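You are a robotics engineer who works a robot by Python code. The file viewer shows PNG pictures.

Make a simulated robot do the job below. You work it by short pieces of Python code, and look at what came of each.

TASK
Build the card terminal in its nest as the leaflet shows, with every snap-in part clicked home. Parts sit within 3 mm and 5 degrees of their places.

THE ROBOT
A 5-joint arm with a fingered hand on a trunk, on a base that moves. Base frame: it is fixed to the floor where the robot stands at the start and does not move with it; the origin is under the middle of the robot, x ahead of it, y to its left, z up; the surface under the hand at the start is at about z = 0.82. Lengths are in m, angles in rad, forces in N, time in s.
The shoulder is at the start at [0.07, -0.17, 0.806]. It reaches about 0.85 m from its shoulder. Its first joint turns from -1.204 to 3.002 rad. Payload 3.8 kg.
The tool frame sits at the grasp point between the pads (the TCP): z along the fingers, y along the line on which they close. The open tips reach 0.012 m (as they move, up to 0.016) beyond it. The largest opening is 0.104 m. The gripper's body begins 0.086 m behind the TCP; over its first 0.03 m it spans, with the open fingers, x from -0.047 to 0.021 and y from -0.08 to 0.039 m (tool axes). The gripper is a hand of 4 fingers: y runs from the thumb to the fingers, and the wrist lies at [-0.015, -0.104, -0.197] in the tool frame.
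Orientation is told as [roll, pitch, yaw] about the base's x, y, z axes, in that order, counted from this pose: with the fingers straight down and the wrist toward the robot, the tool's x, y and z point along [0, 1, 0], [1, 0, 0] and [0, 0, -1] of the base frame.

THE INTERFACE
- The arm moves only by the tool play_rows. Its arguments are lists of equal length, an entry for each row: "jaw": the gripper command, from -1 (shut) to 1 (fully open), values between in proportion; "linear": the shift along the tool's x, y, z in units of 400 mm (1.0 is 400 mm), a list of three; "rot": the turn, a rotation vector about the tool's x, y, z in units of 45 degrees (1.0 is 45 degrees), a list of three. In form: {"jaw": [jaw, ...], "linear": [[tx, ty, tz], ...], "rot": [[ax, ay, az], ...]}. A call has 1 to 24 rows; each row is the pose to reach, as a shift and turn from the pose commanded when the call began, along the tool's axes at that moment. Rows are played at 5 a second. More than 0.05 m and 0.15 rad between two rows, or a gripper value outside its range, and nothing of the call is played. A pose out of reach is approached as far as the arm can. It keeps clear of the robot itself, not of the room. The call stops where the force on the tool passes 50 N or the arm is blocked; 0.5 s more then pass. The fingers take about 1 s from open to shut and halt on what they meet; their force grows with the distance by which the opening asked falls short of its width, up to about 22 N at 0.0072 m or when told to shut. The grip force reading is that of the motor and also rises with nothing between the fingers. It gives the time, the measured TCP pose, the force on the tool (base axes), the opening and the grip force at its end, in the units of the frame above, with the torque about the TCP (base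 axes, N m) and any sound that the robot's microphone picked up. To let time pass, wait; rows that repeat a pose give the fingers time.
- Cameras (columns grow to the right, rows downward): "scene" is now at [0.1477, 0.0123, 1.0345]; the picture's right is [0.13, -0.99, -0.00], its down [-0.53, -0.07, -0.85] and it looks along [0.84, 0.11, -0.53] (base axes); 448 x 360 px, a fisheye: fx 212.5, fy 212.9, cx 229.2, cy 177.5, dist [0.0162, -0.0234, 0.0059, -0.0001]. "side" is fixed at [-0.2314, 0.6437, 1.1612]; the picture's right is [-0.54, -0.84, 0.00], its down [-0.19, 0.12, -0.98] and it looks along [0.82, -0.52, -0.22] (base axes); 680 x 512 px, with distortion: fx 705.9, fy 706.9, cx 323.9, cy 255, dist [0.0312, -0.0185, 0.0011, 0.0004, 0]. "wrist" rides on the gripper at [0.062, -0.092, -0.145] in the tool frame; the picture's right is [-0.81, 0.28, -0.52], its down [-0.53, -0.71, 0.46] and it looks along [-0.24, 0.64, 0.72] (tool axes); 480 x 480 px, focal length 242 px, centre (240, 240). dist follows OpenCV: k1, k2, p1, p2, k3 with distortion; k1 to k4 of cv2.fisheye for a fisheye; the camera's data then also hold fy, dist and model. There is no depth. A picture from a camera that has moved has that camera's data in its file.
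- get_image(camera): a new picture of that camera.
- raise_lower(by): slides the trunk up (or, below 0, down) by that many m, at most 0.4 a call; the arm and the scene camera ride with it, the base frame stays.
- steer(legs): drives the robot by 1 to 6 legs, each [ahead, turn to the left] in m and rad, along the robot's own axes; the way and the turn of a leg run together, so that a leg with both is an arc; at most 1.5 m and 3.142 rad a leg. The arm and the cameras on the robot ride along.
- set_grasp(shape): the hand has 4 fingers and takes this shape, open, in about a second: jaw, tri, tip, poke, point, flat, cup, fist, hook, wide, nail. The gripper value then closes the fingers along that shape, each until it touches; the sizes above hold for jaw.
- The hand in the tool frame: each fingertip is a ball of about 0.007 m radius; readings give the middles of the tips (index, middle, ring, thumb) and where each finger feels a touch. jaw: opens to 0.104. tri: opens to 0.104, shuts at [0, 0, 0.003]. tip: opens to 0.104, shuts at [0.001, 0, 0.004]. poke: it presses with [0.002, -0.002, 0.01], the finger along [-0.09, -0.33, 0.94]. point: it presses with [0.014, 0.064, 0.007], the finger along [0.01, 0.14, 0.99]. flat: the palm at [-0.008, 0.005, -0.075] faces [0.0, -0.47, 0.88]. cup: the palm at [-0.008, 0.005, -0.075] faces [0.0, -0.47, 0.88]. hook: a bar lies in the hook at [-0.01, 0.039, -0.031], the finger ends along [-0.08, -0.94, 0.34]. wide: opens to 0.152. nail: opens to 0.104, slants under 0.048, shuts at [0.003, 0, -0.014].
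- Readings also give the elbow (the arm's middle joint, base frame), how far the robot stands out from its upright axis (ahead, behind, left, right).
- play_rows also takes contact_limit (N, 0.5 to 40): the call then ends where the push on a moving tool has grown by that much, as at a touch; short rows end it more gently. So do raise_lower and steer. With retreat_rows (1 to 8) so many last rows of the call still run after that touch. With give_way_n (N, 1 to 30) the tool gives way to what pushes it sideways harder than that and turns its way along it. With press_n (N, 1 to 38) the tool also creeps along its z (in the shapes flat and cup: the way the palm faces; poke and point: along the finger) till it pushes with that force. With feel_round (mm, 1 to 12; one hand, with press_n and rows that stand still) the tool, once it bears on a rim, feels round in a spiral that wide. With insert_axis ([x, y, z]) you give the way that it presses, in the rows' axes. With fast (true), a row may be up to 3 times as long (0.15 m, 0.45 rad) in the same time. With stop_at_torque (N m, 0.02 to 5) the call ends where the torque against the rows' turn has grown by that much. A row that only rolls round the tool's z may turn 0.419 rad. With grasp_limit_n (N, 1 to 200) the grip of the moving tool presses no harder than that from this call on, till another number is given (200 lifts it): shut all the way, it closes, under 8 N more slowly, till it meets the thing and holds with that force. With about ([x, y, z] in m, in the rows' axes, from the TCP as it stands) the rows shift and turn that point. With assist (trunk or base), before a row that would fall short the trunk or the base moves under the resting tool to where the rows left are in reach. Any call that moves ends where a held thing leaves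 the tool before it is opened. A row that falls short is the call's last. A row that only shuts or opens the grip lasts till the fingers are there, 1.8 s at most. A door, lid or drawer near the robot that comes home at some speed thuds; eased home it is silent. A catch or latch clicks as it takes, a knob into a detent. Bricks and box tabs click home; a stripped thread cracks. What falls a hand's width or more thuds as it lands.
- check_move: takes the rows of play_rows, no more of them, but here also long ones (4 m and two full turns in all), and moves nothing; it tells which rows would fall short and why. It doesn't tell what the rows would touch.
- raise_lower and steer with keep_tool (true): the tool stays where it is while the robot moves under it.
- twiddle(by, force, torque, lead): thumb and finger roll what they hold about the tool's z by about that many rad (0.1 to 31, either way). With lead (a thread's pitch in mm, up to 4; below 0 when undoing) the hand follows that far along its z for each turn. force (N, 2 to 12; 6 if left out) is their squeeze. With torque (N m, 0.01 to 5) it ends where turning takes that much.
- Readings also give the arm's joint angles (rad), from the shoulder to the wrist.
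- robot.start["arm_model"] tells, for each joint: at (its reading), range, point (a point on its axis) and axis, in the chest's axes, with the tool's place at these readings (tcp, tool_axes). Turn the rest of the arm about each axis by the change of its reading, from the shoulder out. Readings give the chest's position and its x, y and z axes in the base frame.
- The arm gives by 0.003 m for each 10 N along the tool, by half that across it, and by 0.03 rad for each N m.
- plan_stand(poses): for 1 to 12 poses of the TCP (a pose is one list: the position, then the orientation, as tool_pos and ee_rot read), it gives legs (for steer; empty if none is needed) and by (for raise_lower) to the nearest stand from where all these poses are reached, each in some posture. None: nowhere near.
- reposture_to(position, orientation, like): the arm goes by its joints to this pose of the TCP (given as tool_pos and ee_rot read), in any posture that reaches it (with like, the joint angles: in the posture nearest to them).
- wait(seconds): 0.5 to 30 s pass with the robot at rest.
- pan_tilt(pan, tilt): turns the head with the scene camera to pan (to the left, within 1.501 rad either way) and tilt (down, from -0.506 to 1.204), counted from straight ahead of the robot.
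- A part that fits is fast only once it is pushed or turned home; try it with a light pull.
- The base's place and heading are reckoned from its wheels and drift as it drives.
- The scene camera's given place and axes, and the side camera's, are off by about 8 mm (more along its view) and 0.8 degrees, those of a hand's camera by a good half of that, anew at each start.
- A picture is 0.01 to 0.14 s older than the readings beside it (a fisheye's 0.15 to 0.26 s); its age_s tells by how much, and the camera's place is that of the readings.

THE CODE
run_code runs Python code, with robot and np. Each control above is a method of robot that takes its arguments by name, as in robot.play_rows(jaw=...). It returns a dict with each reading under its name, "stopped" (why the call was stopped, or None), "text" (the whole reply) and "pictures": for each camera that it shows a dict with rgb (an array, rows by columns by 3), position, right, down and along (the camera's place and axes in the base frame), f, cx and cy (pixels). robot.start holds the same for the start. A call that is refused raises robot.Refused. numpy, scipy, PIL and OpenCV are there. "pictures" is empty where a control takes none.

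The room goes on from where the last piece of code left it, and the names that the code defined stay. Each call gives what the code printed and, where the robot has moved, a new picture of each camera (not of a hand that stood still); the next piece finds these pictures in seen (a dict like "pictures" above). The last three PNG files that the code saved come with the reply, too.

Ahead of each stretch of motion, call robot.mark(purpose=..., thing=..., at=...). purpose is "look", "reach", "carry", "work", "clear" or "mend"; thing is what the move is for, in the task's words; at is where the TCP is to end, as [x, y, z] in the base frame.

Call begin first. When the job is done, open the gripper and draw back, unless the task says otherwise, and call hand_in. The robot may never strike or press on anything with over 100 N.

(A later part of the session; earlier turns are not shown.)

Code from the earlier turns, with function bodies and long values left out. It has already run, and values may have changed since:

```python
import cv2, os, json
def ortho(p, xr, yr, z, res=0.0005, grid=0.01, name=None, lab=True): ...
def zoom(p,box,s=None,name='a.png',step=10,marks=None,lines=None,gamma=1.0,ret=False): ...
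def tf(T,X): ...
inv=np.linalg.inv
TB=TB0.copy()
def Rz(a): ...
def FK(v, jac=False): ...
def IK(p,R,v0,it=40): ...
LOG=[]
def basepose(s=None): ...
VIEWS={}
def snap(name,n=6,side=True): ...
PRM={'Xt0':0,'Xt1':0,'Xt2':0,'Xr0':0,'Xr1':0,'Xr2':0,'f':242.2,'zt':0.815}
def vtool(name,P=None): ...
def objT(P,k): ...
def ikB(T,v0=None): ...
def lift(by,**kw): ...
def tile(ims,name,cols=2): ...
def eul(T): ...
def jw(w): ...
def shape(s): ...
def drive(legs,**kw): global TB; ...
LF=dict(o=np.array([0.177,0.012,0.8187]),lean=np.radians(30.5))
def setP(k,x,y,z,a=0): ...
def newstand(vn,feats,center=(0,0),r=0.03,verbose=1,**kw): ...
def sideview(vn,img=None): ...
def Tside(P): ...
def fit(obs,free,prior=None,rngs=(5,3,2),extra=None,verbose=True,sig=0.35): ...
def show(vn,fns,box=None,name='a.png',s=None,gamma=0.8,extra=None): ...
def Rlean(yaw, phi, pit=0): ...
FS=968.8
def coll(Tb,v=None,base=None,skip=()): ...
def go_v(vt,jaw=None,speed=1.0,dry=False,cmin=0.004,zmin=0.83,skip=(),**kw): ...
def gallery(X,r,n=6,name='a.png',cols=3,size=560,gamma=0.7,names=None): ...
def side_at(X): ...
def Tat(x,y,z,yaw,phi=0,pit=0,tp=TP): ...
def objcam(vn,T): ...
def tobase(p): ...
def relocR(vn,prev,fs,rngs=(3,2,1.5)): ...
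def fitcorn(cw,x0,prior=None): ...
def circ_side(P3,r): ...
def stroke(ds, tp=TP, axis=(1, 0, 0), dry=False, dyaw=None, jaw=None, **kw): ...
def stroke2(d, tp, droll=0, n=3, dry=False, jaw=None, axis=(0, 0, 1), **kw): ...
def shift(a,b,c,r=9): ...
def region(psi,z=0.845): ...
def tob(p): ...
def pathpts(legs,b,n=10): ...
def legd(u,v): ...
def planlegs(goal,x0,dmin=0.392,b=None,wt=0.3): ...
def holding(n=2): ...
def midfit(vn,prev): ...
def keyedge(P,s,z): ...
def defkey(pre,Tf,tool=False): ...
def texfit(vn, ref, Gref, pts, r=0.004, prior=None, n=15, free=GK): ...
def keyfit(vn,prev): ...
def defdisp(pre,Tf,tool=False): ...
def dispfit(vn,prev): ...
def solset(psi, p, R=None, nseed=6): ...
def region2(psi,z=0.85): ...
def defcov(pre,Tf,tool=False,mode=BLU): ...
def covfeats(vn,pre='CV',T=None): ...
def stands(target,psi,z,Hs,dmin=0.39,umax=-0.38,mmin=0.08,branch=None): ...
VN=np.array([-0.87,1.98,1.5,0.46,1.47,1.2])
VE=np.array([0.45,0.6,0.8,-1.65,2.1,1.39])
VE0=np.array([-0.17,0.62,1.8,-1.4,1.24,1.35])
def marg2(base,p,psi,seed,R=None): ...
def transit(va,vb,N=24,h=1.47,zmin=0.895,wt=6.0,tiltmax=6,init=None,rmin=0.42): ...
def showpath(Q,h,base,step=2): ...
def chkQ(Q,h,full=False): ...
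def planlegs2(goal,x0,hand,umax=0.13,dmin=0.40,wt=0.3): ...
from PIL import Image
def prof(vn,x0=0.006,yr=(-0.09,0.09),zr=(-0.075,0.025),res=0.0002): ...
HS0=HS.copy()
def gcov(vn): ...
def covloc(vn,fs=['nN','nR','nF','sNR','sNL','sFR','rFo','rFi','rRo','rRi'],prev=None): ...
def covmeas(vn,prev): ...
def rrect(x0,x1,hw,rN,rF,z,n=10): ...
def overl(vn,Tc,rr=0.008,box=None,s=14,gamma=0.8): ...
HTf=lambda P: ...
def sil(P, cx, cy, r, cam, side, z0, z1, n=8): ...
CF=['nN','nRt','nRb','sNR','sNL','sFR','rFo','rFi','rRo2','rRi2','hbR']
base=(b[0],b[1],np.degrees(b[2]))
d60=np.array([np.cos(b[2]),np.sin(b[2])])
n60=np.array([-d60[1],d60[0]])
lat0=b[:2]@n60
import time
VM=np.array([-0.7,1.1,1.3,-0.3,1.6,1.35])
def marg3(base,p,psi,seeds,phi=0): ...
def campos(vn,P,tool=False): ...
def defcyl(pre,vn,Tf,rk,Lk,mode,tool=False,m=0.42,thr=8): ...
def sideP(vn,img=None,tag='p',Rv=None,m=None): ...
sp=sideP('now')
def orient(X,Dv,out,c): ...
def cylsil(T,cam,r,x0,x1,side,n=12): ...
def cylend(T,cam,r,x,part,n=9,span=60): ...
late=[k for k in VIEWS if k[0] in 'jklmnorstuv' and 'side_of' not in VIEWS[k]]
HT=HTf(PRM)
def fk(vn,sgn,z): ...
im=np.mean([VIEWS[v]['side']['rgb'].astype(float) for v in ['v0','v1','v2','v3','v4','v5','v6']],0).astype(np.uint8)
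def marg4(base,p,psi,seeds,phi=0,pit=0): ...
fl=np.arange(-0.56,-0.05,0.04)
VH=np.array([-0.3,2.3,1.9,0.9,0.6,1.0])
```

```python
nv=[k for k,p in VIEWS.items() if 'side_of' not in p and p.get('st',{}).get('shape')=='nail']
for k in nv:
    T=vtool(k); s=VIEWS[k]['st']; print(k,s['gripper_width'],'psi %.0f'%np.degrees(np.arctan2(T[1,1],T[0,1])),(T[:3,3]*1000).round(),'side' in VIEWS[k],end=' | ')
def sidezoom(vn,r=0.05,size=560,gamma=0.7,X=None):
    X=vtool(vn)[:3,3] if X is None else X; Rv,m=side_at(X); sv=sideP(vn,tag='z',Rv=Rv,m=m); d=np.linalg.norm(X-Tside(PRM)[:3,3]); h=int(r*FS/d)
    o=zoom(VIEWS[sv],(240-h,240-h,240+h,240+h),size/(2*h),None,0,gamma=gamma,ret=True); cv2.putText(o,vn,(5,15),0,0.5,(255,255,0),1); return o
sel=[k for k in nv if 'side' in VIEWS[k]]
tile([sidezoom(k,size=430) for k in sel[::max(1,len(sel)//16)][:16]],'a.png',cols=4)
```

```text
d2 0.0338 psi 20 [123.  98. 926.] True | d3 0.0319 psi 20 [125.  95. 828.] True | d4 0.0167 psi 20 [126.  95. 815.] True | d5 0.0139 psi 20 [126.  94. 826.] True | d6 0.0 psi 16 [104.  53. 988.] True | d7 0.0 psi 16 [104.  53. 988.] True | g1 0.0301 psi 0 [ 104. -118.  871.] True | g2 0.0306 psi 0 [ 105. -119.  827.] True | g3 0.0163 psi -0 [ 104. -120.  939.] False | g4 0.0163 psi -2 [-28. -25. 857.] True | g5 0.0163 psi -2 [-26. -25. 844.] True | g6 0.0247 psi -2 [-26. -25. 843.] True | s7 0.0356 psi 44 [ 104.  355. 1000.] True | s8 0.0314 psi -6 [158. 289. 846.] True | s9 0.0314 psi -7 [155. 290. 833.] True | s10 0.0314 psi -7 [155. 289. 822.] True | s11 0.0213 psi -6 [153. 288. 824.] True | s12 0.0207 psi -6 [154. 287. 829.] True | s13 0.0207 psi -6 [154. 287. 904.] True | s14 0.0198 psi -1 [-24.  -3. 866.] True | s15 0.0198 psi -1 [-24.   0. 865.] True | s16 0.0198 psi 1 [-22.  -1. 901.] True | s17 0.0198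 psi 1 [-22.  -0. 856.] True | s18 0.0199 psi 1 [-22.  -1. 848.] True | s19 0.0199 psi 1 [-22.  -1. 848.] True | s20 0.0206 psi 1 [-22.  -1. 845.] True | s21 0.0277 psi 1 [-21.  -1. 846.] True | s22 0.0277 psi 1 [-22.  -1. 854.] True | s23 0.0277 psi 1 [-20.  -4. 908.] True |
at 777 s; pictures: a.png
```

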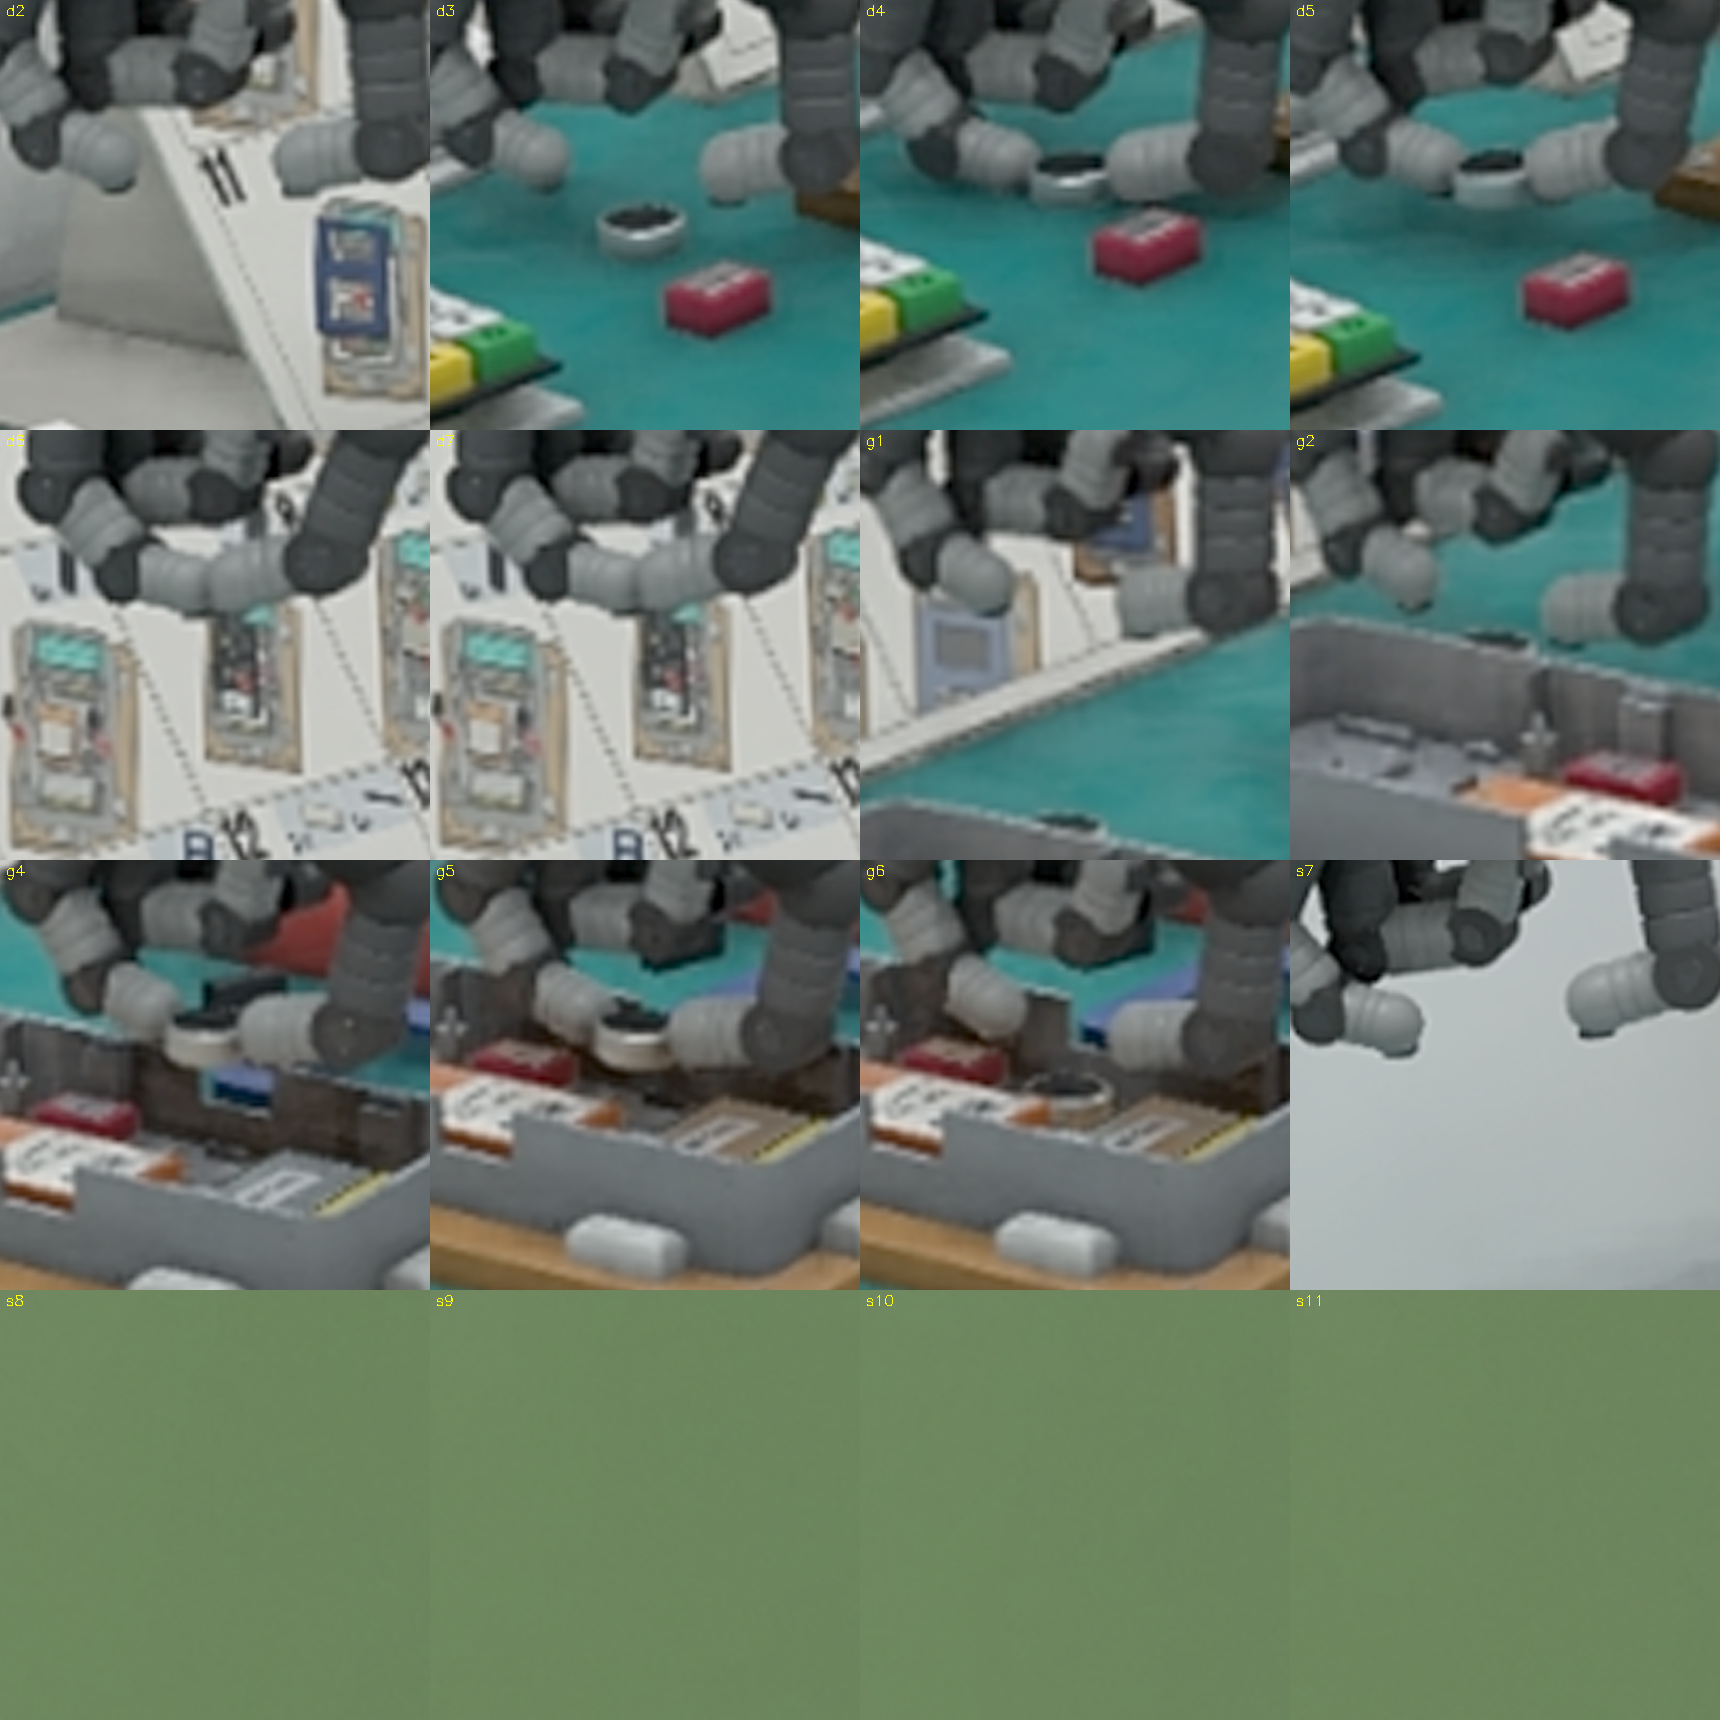

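```python
setP('PR',0.212,0.095,0.8375,90); PRM.update(PRr_=0.015,PRL=0.057)
obs=[]; vs=['e1','e3','g1','c9','v0',sp]
for vn in vs:
    fs=defcyl('pr',vn,lambda P: objT(P,'PR'),'PRr_','PRL',np.array([1.0,0,0])); obs+=[(vn,f) for f in fs]
pr={k:(PRM[k],0.005) for k in ['PRx','PRy','PRz','PRL']}; pr.update(PRr_=(0.015,0.002),PRa=(PRM['PRa'],0.1))
fit(obs,list(pr),pr,rngs=(6,4,3,2)); print(PRM['PRr_'],PRM['PRL'])
tile([show(vn,[f for v_,f in obs if v_==vn],name=None,s=4 if vn in('e1','e3','g1','c9') else 8) for vn in vs],'a.png',cols=3)
HSN=np.array([[0.003,0.036,0.004,0.008],[0.003,0.040,-0.015,0.009],[0.003,0.045,-0.04,0.01],[0,-0.036,0.002,0.0095],[0,-0.040,-0.02,0.011],[0,-0.04,-0.045,0.013]])
HS=np.vstack([HSN,HS0[3:10],HS0[13:]])
for f in [-0.16,-0.13,-0.11,-0.09]:
    p_=f*d60+lat0*n60; bb=(p_[0],p_[1],base[2]); print('f',f)
    for nm,p,psi,phi,sk in [('roll',(0.212,0.095,0.853),90,0,('roll',)),('roll',(0.212,0.095,0.853),90,10,('roll',)),('rollpl',(0.076,0,0.868),90,0,('housing',)),('roller',(0.301,0.191,0.831),0,-28,('rack2',)),('lid',(0.305,0.099,0.836),90,0,('lid',))]:
        m,v=marg4(bb,p,psi,[VN,VM],phi); 
        print('  ',nm,phi,round(m,2),None if v is None else (v.round(2),coll(Tat(*p,psi,phi,0,tp=(0,0,0)),v,bb,skip=sk)))
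```

```text
e1:prae1 11/12 0.37 | e1:prbe1 6/12 0.22 | e1:prpe1 6/9 0.43 | e1:prme1 6/9 0.88 | e3:prae3 8/12 0.18 | e3:prbe3 9/12 0.36 | e3:prpe3 0/9 0.00 | e3:prme3 9/9 0.29 | g1:prag1 12/12 0.08 | g1:prbg1 11/12 0.51 | g1:prpg1 9/9 0.21 | g1:prmg1 9/9 0.43 | c9:prac9 12/12 0.14 | c9:prbc9 11/12 0.85 | c9:prpc9 9/9 0.54 | c9:prmc9 9/9 0.51 | v0:prav0 12/12 0.20 | v0:prbv0 12/12 0.73 | v0:prpv0 9/9 1.49 | v0:prmv0 6/9 1.69 | nowp:pranowp 12/12 0.69 | nowp:prbnowp 9/12 1.52 | nowp:prpnowp 9/9 0.76 | nowp:prmnowp 9/9 0.21
PRx=213.69(0.16)  PRy=94.16(0.11)  PRz=837.97(0.14)  PRL=57.67(0.19)  PRr_=13.91(0.06)  PRa=91.91(0.33)
0.013914709657932017 0.05766869812489795
f -0.16
   roll 0 0.46 (array([-0.96,  1.67,  1.1 ,  0.77,  1.25,  1.24]), (0.0126, 'leaflet', 18))
   roll 10 0.5 (array([-0.92,  1.58,  1.23,  0.52,  1.07,  1.28]), (0.02, 'mat', 0))
   rollpl 0 0.24 (array([-1.07,  1.31,  1.33,  0.55,  0.88,  1.38]), (0.0255, 'nest', 0))
   roller -28 0.08 (array([-0.94,  1.81,  1.34, -0.13,  2.92,  1.18]), (-0.0008, 'mat', 3))
   lid 0 -1 None
f -0.13
   roll 0 0.42 (array([-0.98,  1.6 ,  1.1 ,  0.76,  1.18,  1.27]), (0.0126, 'leaflet', 18))
   roll 10 0.5 (array([-0.94,  1.51,  1.22,  0.52,  1.  ,  1.3 ]), (0.02, 'mat', 0))
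   rollpl 0 0.2 (array([-1.09,  1.25,  1.3 ,  0.58,  0.82,  1.39]), (0.0255, 'nest', 0))
   roller -28 0.2 (array([-0.89,  1.7 ,  1.38, -0.16,  2.8 ,  1.2 ]), (-0.0008, 'mat', 3))
   lid 0 0.04 (array([-0.91,  1.81,  0.61,  1.27,  1.4 ,  1.08]), (-0.0406, 'leaflet', 19))
f -0.11
   roll 0 0.39 (array([-0.99,  1.56,  1.11,  0.76,  1.14,  1.28]), (0.0126, 'leaflet', 18))
   roll 10 0.49 (array([-0.94,  1.46,  1.22,  0.53,  0.95,  1.31]), (0.02, 'mat', 0))
   rollpl 0 0.17 (array([-1.1 ,  1.22,  1.28,  0.61,  0.78,  1.4 ]), (0.0255, 'nest', 0))
   roller -28 0.29 (array([-0.86,  1.61,  1.39, -0.16,  2.71,  1.22]), (-0.0008, 'mat', 3))
   lid 0 0.18 (array([-0.93,  1.75,  0.66,  1.22,  1.34,  1.11]), (-0.0406, 'leaflet', 19))
f -0.09
   roll 0 0.37 (array([-1.01,  1.52,  1.1 ,  0.77,  1.1 ,  1.29]), (0.0126, 'leaflet', 18))
   roll 10 0.48 (array([-0.95,  1.42,  1.2 ,  0.54,  0.9 ,  1.32]), (0.02, 'mat', 0))
   rollpl 0 0.15 (array([-1.12,  1.18,  1.26,  0.64,  0.74,  1.4 ]), (0.0255, 'nest', 0))
   roller -28 0.38 (array([-0.83,  1.53,  1.39, -0.16,  2.62,  1.23]), (-0.0008, 'mat', 3))
   lid 0 0.25 (array([-0.95,  1.71,  0.69,  1.19,  1.29,  1.14]), (-0.0406, 'leaflet', 19))
at 777 s; pictures: none, as the robot has not moved
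```

```python
print(LF)
def leafd(P):
    e=np.array([np.sin(LF['lean']),0,np.cos(LF['lean'])]); d=P-LF['o']; q=LF['o']+np.clip(d@e,0,0.303)[:,None]*e+np.clip(d[:,1],-0.425,0)[:,None]*[0,1,0]
    return np.linalg.norm(P-q,axis=1)
for phi in [0,10,20,25,30,35,40]:
    row=''
    for pit in [0,5]:
        T=Tat(0.305,0.099,0.829,90,phi,pit,tp=(0,0,0.004)); P_=tf(T,HS[:,:3]); d=leafd(P_)
        row+='  pit %d wrist %s d %.3f ring %.3f hand %.3f'%(pit,(P_[-2]*1000).round(),d[-2],d[-3],(d[:-3]-HS[:-3,3]).min())
    p_=-0.11*d60+lat0*n60; m,v=marg4((p_[0],p_[1],base[2]),(0.305,0.099,0.832),90,[VN],phi)
    print(phi,row,'margin %.2f'%m)
print('place at -90 with lean'); print('    ',' '.join('%5.2f'%f for f in fl))
for phi in [-10,0,10,20,30,35,40]:
    row=''
    for f in fl:
        p_=f*d60+lat0*n60; m,v=marg4((p_[0],p_[1],base[2]),(0.068,0,0.868),-90,[VE,VE0],phi); row+=' %5.2f'%m
    print('%3d '%phi,row)
```

```text
{'o': array([0.177 , 0.012 , 0.8187]), 'lean': np.float64(0.5323254218582705)}
0   pit 0 wrist [ 320.   -5. 1030.] d 0.016 ring 0.046 hand 0.039  pit 5 wrist [ 320.   13. 1038.] d 0.012 ring 0.052 hand 0.047 margin 0.18
10   pit 0 wrist [ 285.   -5. 1030.] d 0.014 ring 0.028 hand 0.028  pit 5 wrist [ 283.   13. 1038.] d 0.019 ring 0.038 hand 0.038 margin 0.39
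20   pit 0 wrist [ 250.   -5. 1023.] d 0.040 ring 0.022 hand 0.023  pit 5 wrist [ 248.   13. 1031.] d 0.047 ring 0.036 hand 0.035 margin 0.47
25   pit 0 wrist [ 234.   -5. 1018.] d 0.052 ring 0.025 hand 0.023  pit 5 wrist [ 230.   13. 1025.] d 0.059 ring 0.039 hand 0.034 margin 0.49
30   pit 0 wrist [ 217.   -5. 1011.] d 0.062 ring 0.030 hand 0.023  pit 5 wrist [ 213.   13. 1018.] d 0.070 ring 0.043 hand 0.035 margin 0.51
35   pit 0 wrist [ 202.   -5. 1002.] d 0.072 ring 0.035 hand 0.024  pit 5 wrist [ 197.   13. 1009.] d 0.079 ring 0.048 hand 0.036 margin 0.54
40   pit 0 wrist [187.  -5. 993.] d 0.079 ring 0.040 hand 0.026  pit 5 wrist [182.  13. 999.] d 0.087 ring 0.052 hand 0.037 margin 0.56
place at -90 with lean
     -0.56 -0.52 -0.48 -0.44 -0.40 -0.36 -0.32 -0.28 -0.24 -0.20 -0.16 -0.12 -0.08
-10   -1.00 -1.00 -1.00 -1.00 -1.00  0.00  0.21 -0.06 -0.27 -0.42 -0.55 -0.65 -0.72
  0   -1.00 -1.00 -1.00 -1.00 -1.00  0.19 -0.02 -0.25 -0.42 -0.55 -0.63 -0.67 -0.67
 10   -1.00 -1.00 -1.00 -1.00 -1.00  0.22  0.06 -0.13 -0.28 -0.45 -0.60 -0.76 -0.92
 20   -1.00 -1.00 -1.00 -1.00 -1.00  0.06 -0.05 -0.25 -0.41 -0.56 -0.70 -0.84 -0.97
 30   -1.00 -1.00 -1.00 -1.00 -1.00 -1.00 -0.00 -0.22 -0.39 -0.54 -0.67 -0.80 -0.91
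 35   -1.00 -1.00 -1.00 -1.00 -1.00 -1.00 -0.07 -0.17 -0.35 -0.50 -0.63 -0.76 -0.87
 40   -1.00 -1.00 -1.00 -1.00 -1.00 -1.00 -0.69 -0.10 -0.29 -0.45 -0.58 -0.70 -0.82
at 777 s; pictures: none, as the robot has not moved
```

```python
t0=time.time(); found=[]
seeds=[VE,VE0,VN,np.array([1.2,0.6,1.0,-1.5,-1.0,1.3]),np.array([0.3,2.0,1.0,1.0,1.5,1.1])]
for phi in [0,-15,15]:
  for H in range(-80,91,20):
    for x in [-0.50,-0.44]:
        for y in np.arange(-0.1,0.95,0.1):
            if legd(x,y)<0.375: continue
            sh=np.array([x,y])+Rz(np.radians(H))[:2,:2]@[0.07,-0.17]
            if np.linalg.norm(sh-[0.29,0.2])>0.78: continue
            m,v=marg4((x,y,H),(0.305,0.099,0.832),-90,seeds[:3],phi)
            if m>0: found.append((phi,H,x,round(y,2),round(m,2),v.round(2)))
for f_ in found: print(f_)
print(time.time()-t0)
```

```text
(0, 60, -0.44, np.float64(0.1), np.float64(0.2), array([ 0.65,  0.76,  0.55, -1.67,  2.  ,  1.28]))
(-15, 60, -0.5, np.float64(0.2), np.float64(0.09), array([ 0.59,  0.87,  0.34, -1.23,  2.1 ,  1.3 ]))
(-15, 60, -0.44, np.float64(0.1), np.float64(0.39), array([ 0.4 ,  0.72,  0.8 , -1.56,  2.3 ,  1.32]))
(-15, 60, -0.44, np.float64(0.2), np.float64(0.07), array([ 0.43,  0.74,  0.32, -1.1 ,  2.26,  1.39]))
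(-15, 80, -0.44, np.float64(-0.1), np.float64(0.19), array([ 0.64,  0.83,  0.44, -1.58,  2.38,  1.27]))
(15, 60, -0.44, np.float64(0.2), np.float64(0.07), array([ 0.81,  0.97,  0.37, -1.79,  1.61,  1.19]))
15.24363660812378
at 777 s; pictures: none, as the robot has not moved
```

```python
VL=np.array([0.55,0.75,0.65,-1.6,2.1,1.3])
def allm(bb,phl=-8,phr=-28):
    return np.array([marg4(bb,(0.2137,0.094,0.853),90,[VN],8)[0],marg4(bb,(0.076,0,0.868),90,[VN],8)[0],marg4(bb,(0.301,0.191,0.831),-2,[VN,VM],phr)[0],marg4(bb,(0.0483,0,0.868),90,[VN],0)[0],marg4(bb,(0.305,0.099,0.834),-90,[VL],phl)[0],marg4(bb,(0.068,0,0.872),90,[VN],phl)[0]])
for H in [55,60.7,65]:
    print('H',H)
    for x in [-0.47,-0.455,-0.44,-0.425]:
        row=''
        for y in np.arange(0.04,0.21,0.025):
            m=allm((x,y,H)); row+=' %5.3f:'%y+''.join('.' if a<0.03 else str(min(9,int(a*20))) for a in m)
        print(x,row)
for phl in [0,-5,-10,-15]:
    row=''
    for f in np.arange(-0.16,-0.05,0.02):
        p_=f*d60+lat0*n60; m=allm((p_[0],p_[1],base[2]),phl); row+='  f%.2f %5.2f %5.2f'%(f,m[4],m[5])
    print(phl,row)
```

```text
H 55
-0.47  0.040:97.5.4 0.065:97.4.3 0.090:96.3.3 0.115:9603.2 0.140:9522.1 0.165:954231 0.190:955250
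-0.455  0.040:97.4.4 0.065:96.4.3 0.090:96.3.2 0.115:9513.2 0.140:953221 0.165:954250 0.190:84616.
-0.44  0.040:96.4.3 0.065:96.3.2 0.090:95.3.2 0.115:9512.1 0.140:943250 0.165:94517. 0.190:84715.
-0.425  0.040:96.4.3 0.065:96.3.2 0.090:95.2.1 0.115:942241 0.140:94416. 0.165:84618. 0.190:83805.
H 60.7
-0.47  0.040:96.4.3 0.065:95.4.3 0.090:9413.2 0.115:943352 0.140:944331 0.165:946211 0.190:8482.0
-0.455  0.040:95.4.3 0.065:94.3.2 0.090:941342 0.115:933351 0.140:935231 0.165:837200 0.190:8391..
-0.44  0.040:95.4.3 0.065:94.332 0.090:932361 0.115:934251 0.140:926220 0.165:8281.. 0.190:8281..
-0.425  0.040:94.3.2 0.065:930352 0.090:933271 0.115:925240 0.140:82712. 0.165:8281.. 0.190:8281..
H 65
-0.47  0.040:94.4.3 0.065:931442 0.090:933332 0.115:925302 0.140:9263.1 0.165:9282.1 0.190:9392.0
-0.455  0.040:93.433 0.065:921442 0.090:923322 0.115:9253.1 0.140:9172.1 0.165:9182.0 0.190:8292..
-0.44  0.040:93.452 0.065:922342 0.090:914311 0.115:9162.1 0.140:9182.0 0.165:8182.. 0.190:8191..
-0.425  0.040:920362 0.065:913331 0.090:915211 0.115:9072.0 0.140:8072.. 0.165:8071.. 0.190:8081..
0   f-0.16 -1.00  0.23  f-0.14 -1.00  0.20  f-0.12  0.16  0.18  f-0.10  0.11  0.15  f-0.08 -0.00  0.13  f-0.06 -0.10  0.10
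-5   f-0.16 -1.00  0.17  f-0.14  0.03  0.14  f-0.12  0.24  0.12  f-0.10  0.12  0.09  f-0.08  0.03  0.06  f-0.06 -0.07  0.03
-10   f-0.16 -0.74  0.13  f-0.14  0.23  0.10  f-0.12  0.29  0.07  f-0.10  0.19  0.03  f-0.08  0.10  0.00  f-0.06  0.02 -0.03
-15   f-0.16  0.04  0.10  f-0.14  0.31  0.06  f-0.12  0.39  0.03  f-0.10  0.31 -0.01  f-0.08  0.23 -0.04  f-0.06  0.16 -0.08
at 777 s; pictures: none, as the robot has not moved
```

```python
robot.mark(purpose='clear',thing='top cover',at=tobase((-0.018,0.009,1.03)))
r=lift(0.155); snap('w0')
relocR('w0','v13',['nN','nRb','sNR','sNL','sFR','sFL','rFo','rFi','rRo2','rRi2','hbR'])
c1f=['C1tF','C1tL','C1tN','C1TR','C1KN','C1KR','C1DN','C1DR']
kk=['C1x','C1y','C1z','C1a']; fit([('w0',f) for f in c1f]+[(sideview('w0'),f) for f in ['C1tF','C1tR']],kk,{k:(PRM[k],0.002 if k[-1]!='a' else 0.02) for k in kk},rngs=(2,1.5))
print(eul(inv(HTf(PRM))@objT(PRM,'C1')))
zoom(VIEWS['w0']['side'],(300,280,500,390),name='a.png',gamma=0.8,step=0,s=8)
b=basepose(); d60=np.array([np.cos(b[2]),np.sin(b[2])]); n60=np.array([-d60[1],d60[0]]); print(b[:2]@d60,b[:2]@n60,np.degrees(b[2]))
print(eul(vtool('w0')))
```

```text
t 779.2 stop None | tcp [ -17.7    7.2 1028.3] rpy [ 1.49 -0.34 88.54] | F [-0.3, 0.0, 0.0] M [-0.04, 0.03, 0.09] | w 0.0001 gf 13.3 | base [-637.8 -197.5] 60.73 chest 1.3492
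w0:nN 20/20 0.14 | w0:nRb 30/30 0.56 | w0:sNR 10/10 0.33 | w0:sNL 10/10 0.45 | w0:sFR 9/10 0.64 | w0:sFL 9/10 0.41 | w0:rFo 18/18 0.41 | w0:rFi 18/18 0.29 | w0:rRo2 14/14 0.09 | w0:rRi2 12/12 0.54 | w0:hbR 26/26 0.27
w0.t0=0.80(0.42)  w0.t1=-5.95(0.36)  w0.t2=-1.35(0.36)  w0.r0=0.72(0.11)  w0.r1=0.16(0.11)  w0.r2=0.59(0.06)
w0:C1tF 14/14 0.49 | w0:C1tL 0/24 0.00 | w0:C1tN 7/14 0.25 | w0:C1TR 17/24 0.52 | w0:C1KN 9/10 0.25 | w0:C1KR 7/10 0.93 | w0:C1DN 10/10 1.07 | w0:C1DR 10/10 0.15 | w0s:C1tF 13/14 0.44 | w0s:C1tR 24/24 0.16
C1x=-29.71(0.15)  C1y=-0.04(0.13)  C1z=863.25(0.12)  C1a=-0.27(0.19)
[-29.7   -0.26  33.78] mm [0.   0.   0.16] deg
-0.4840822772021273 0.45987600102040704 60.73186757338741
[ -16.88    1.25 1026.9 ] mm [178.93  -1.66 179.16] deg
at 779 s; pictures: scene, wrist, side, a.png
```

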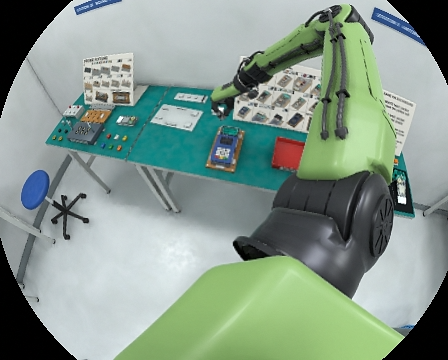

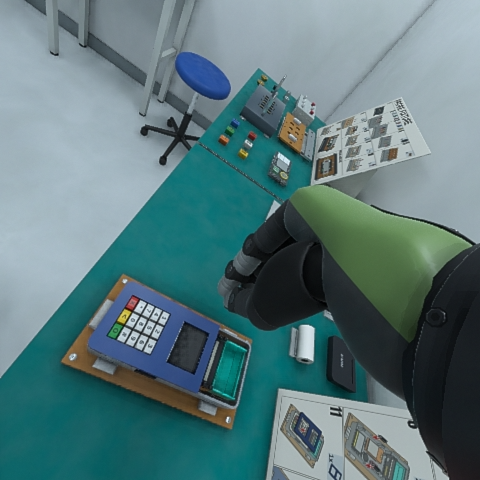

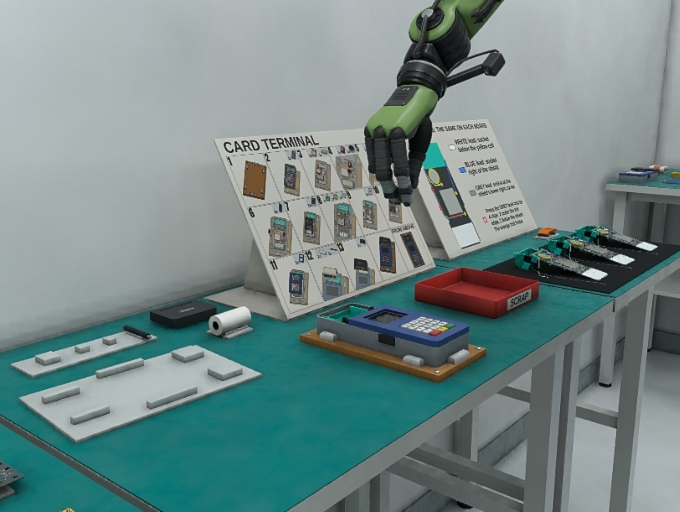

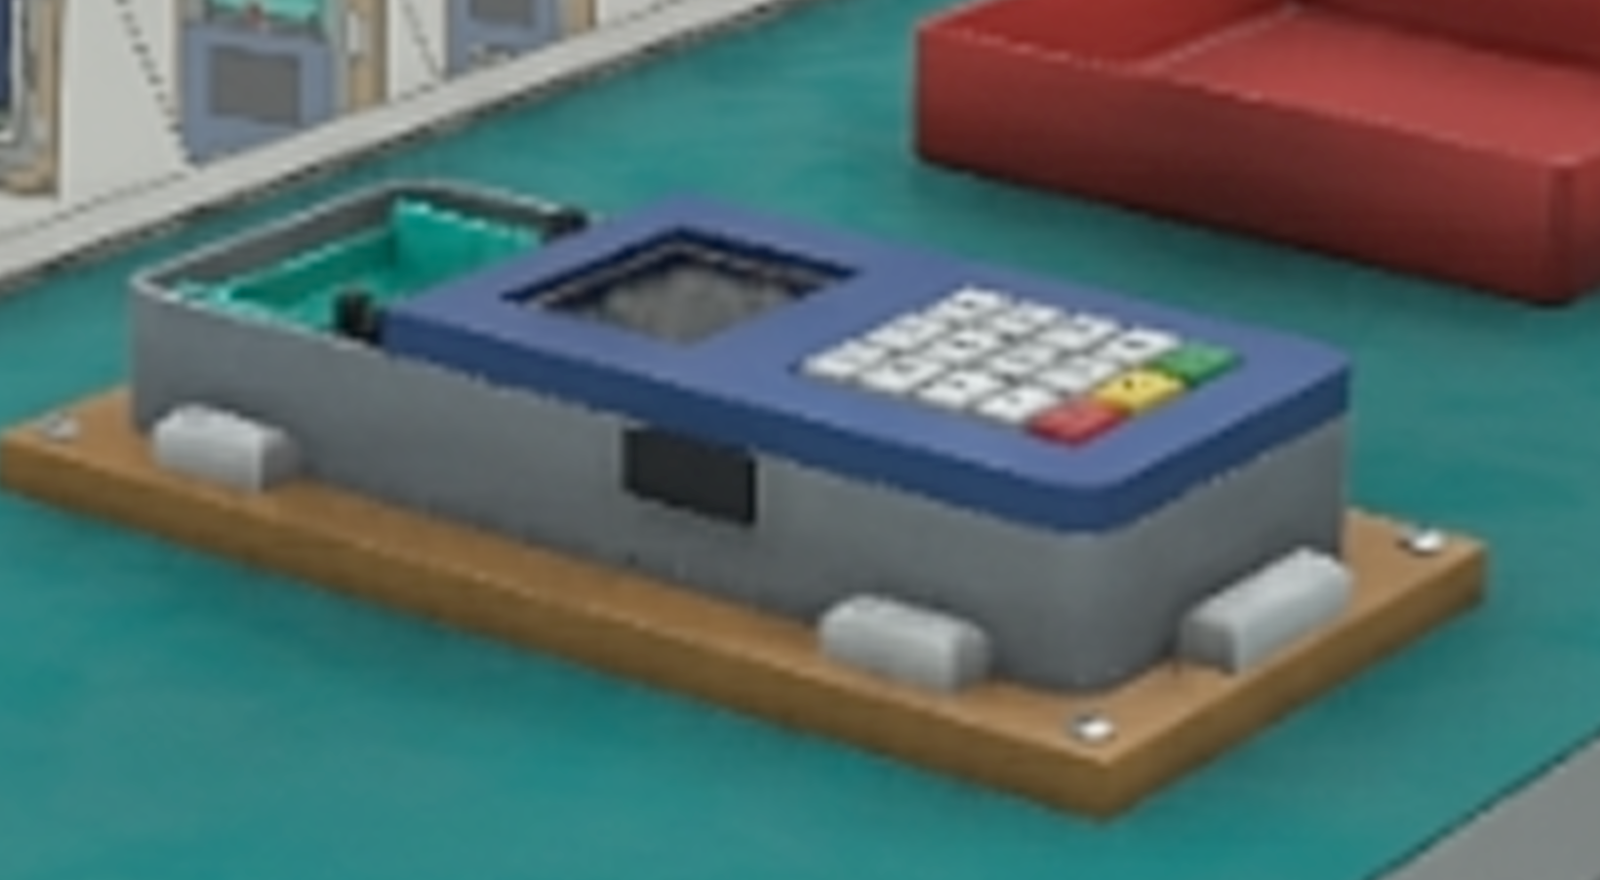

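```python
robot.mark(purpose='reach',thing='paper roll',at=tobase((0.2137,0.094,0.853)))
r=drive([[0.373,0.0]]); r=shape('tip'); snap('w1')
Image.fromarray(VIEWS['w1']['rgb']).resize((1200,1200),Image.LANCZOS).save('a.png')
```

```text
odometry [-459.9926  116.7274] 60.51533775969304 commanded -455.47667141103636 127.9304905925655 60.73186757338741
t 781.7 stop None | tcp [ 159.7  321.7 1029.2] rpy [ 1.26 -0.46 88.53] | F [0.7, -1.0, -0.5] M [0.04, -0.03, 0.0] | w 0.0001 gf 13.6 | base [-460.   116.7] 60.68 chest 1.3492
t 782.6 stop None | tcp [ 160.8  323.1 1027.5] rpy [ 1.38 -0.46 88.53] | F [0.2, 0.6, 0.4] M [0.03, 0.02, 0.04] | w 0.0998 gf 0.1 | base [-459.4  117.4] 60.68 chest 1.3488
   tips [[0.0016, 0.0572, 0.0027], [-0.0093, -0.0056, -0.0441], [-0.0249, -0.0078, -0.0558], [0.0001, -0.0543, 0.0028]]
at 783 s; pictures: scene, wrist, side, a.png
```

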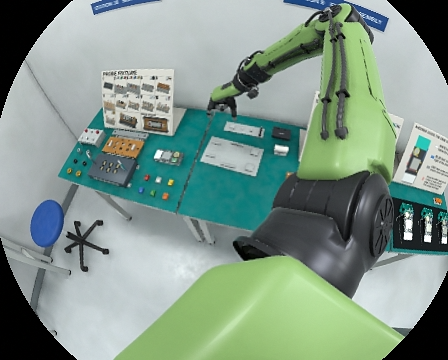

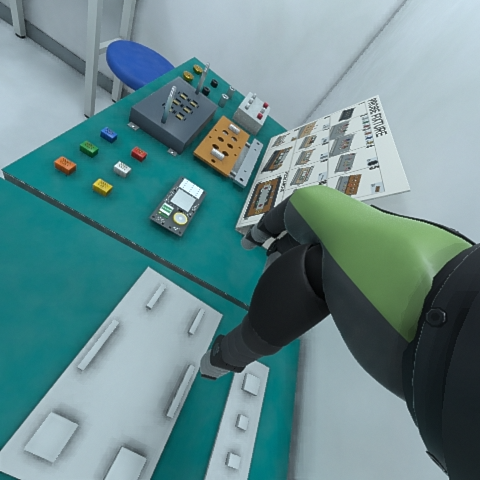

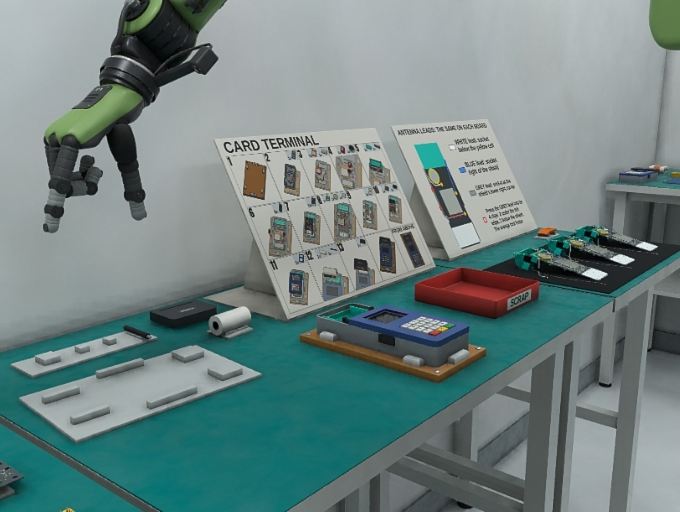

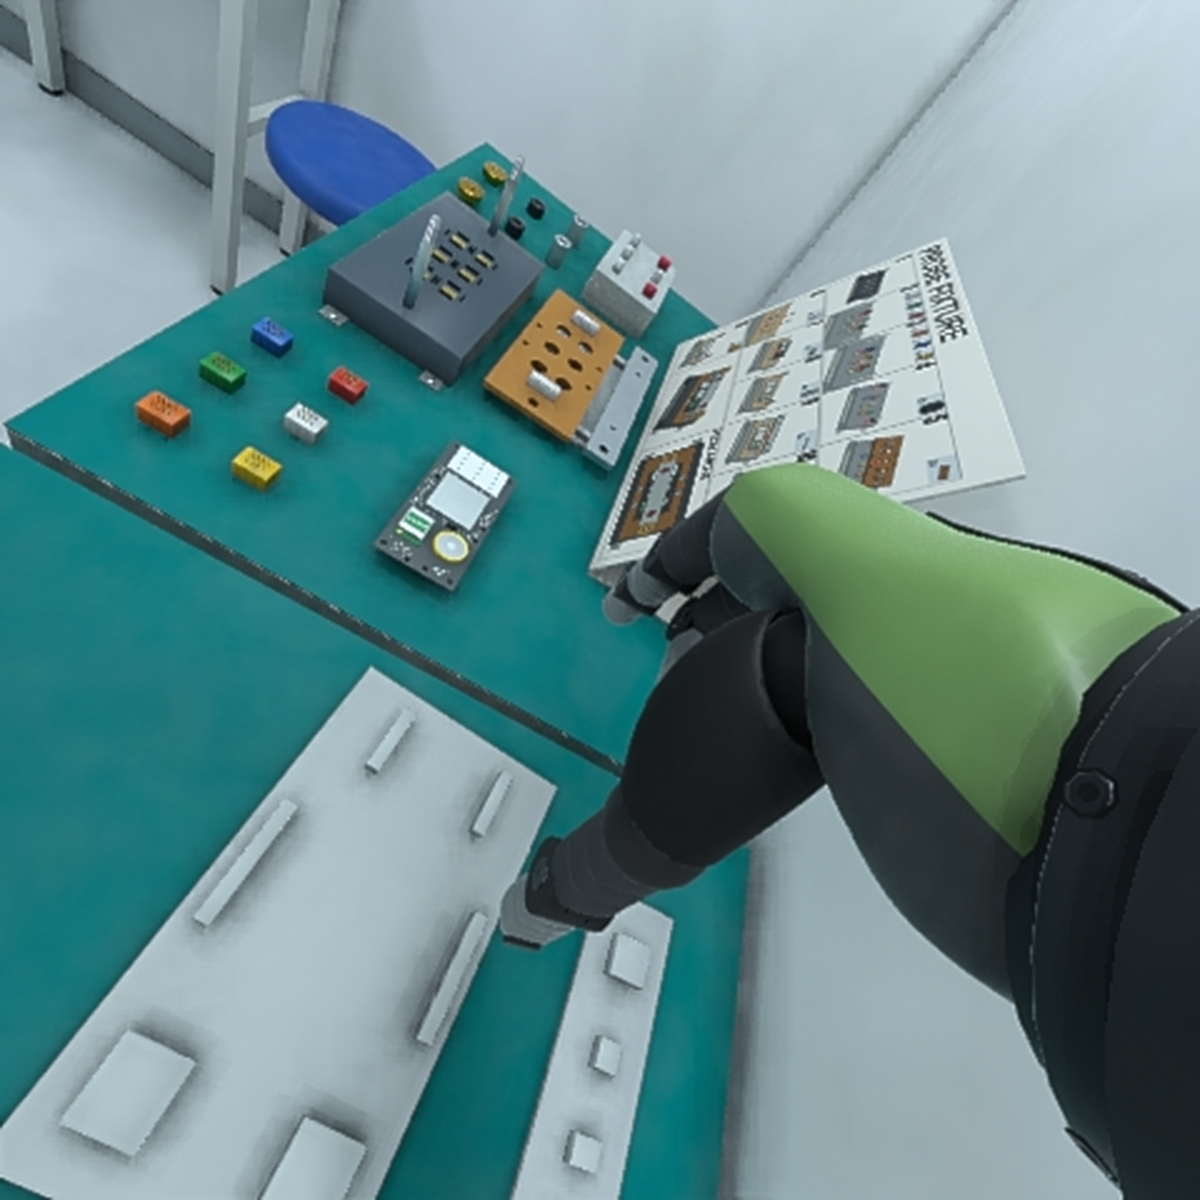

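```python
fs=['ZtL','ZtF','ZtN','YtF','YtL','YtN']
newstand('w1',fs,center=(0.2,0.33),r=0.025,verbose=2)
show('w1',fs,box=(0,240,320,480),name='a.png')
b=basepose(); base=(b[0],b[1],np.degrees(b[2])); print(allm(base,0).round(2),allm(base,-5).round(2),allm(base,-10).round(2))
Tp=Tat(0.2137,0.0945,0.853,91.9,8,-1,tp=(0.001,0,0.003)); vt=ikB(inv(TB)@Tp,VN); print(vt)
print(eul(go_v(vt,dry=True)))
```

```text
coarse 26.95402298850575 [ 3. -3.  0.] -1.5000000000000002
w1:ZtL 30/30 0.04 | w1:ZtF 21/30 0.11 | w1:ZtN 29/30 0.08 | w1:YtF 27/36 0.25 | w1:YtL 0/12 0.00 | w1:YtN 22/36 0.53
w1.t0=-0.01(0.80)  w1.t1=0.00(0.80)  w1.t2=0.20(0.34)  w1.r0=-0.02(0.08)  w1.r1=0.06(0.08)  w1.r2=-0.01(0.09)  S22x=-2.99(1.07)  S22y=1.48(0.99)  S22h=-0.91(0.12)
base [-458.   111.9] 61.26
[0.48 0.18 0.19 0.16 0.16 0.18] [0.48 0.18 0.19 0.16 0.24 0.12] [0.48 0.18 0.19 0.16 0.29 0.07]
[-0.9424  1.5021  1.1837  0.6088  0.9916  1.2981]
rows 9 z min 0.9072 max 1.0209 end 0.9072 (0.0372, 'leaflet', 4) every row is in reach
[214.27  94.47 906.81] mm [ 179.     8.  -178.1] deg
at 783 s; pictures: scene, wrist, side, a.png
```

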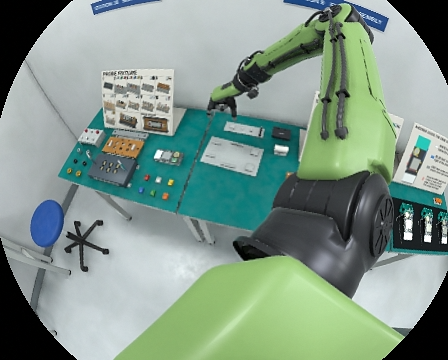

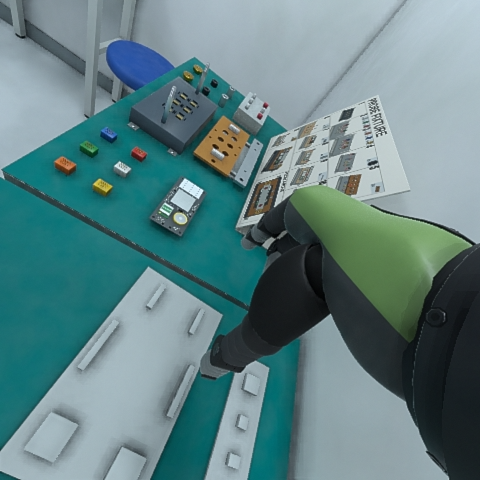

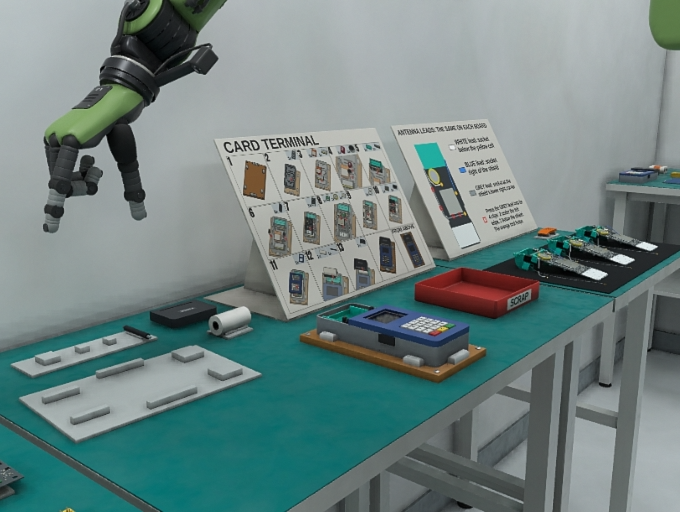

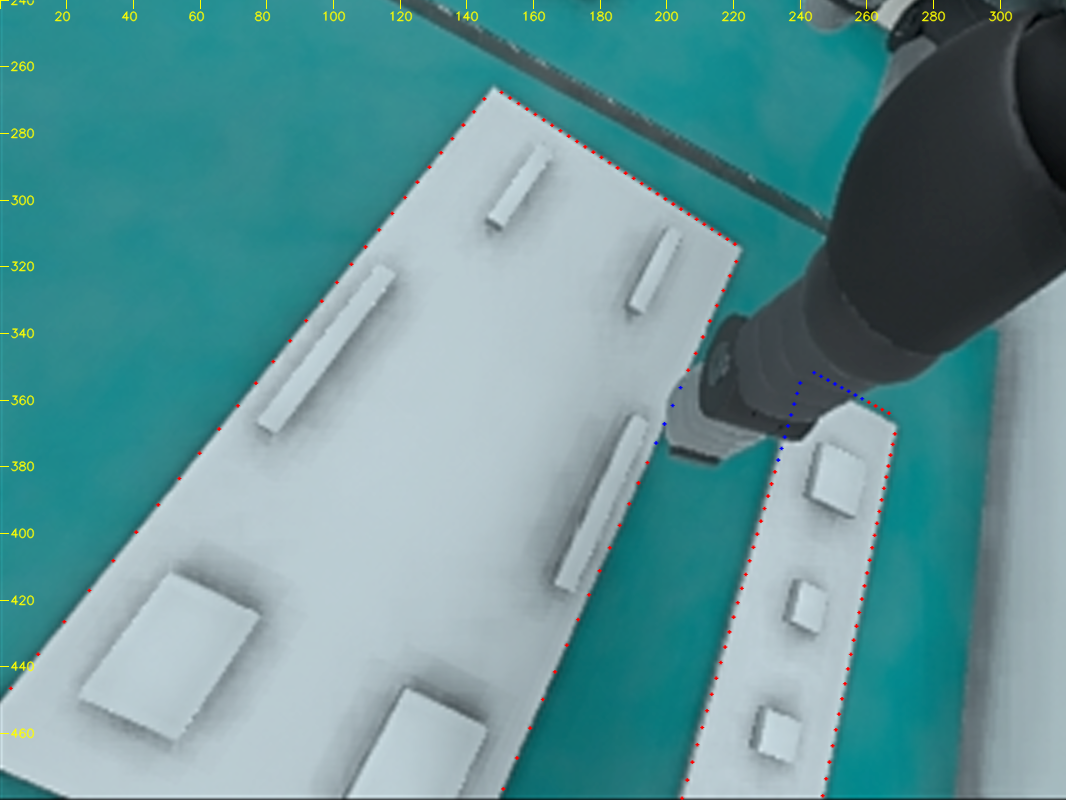

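```python
r=go_v(vt,jaw=jw(0.068)); print(r['fingertips'])
r=lift(-0.03); print(r['fingertips'])
snap('w2')
fs=defcyl('pr','w2',lambda P: objT(P,'PR'),'PRr_','PRL',np.array([1.0,0,0]))
show('w2',fs+['ZtR','YtR','YbN'],box=(60,120,400,460),name='a.png')
Image.fromarray(sidezoom('w2',r=0.07,size=900)).save('b.png')
```

```text
rows 9 z min 0.9072 max 1.0209 end 0.9072 (0.0372, 'leaflet', 4) every row is in reach
t 785.5 stop None | tcp [215.9  95.3 908. ] rpy [-7.85 -1.09 91.98] | F [0.4, 0.0, -0.3] M [0.01, -0.02, 0.01] | w 0.0671 gf 0.1 | base [-457.8  112. ] 61.32 chest 1.3488
   >> joints allow a turn about the tool's z of: [0.0, 0.0]
[[-0.0003, 0.0417, 0.0047], [-0.009, -0.0049, -0.0467], [-0.0242, -0.0071, -0.0559], [0.0003, -0.0421, 0.0026]]
t 786.6 stop None | tcp [214.   94.5 878.8] rpy [-7.91 -1.15 91.81] | F [-0.2, 0.7, 0.7] M [0.0, -0.01, -0.02] | w 0.067 gf 0.1 | base [-458.3  112.5] 61.28 chest 1.3201
[[-0.0003, 0.0417, 0.0047], [-0.009, -0.0049, -0.0467], [-0.0242, -0.0071, -0.0559], [0.0003, -0.0421, 0.0026]]
at 787 s; pictures: scene, wrist, side, a.png, b.png
```

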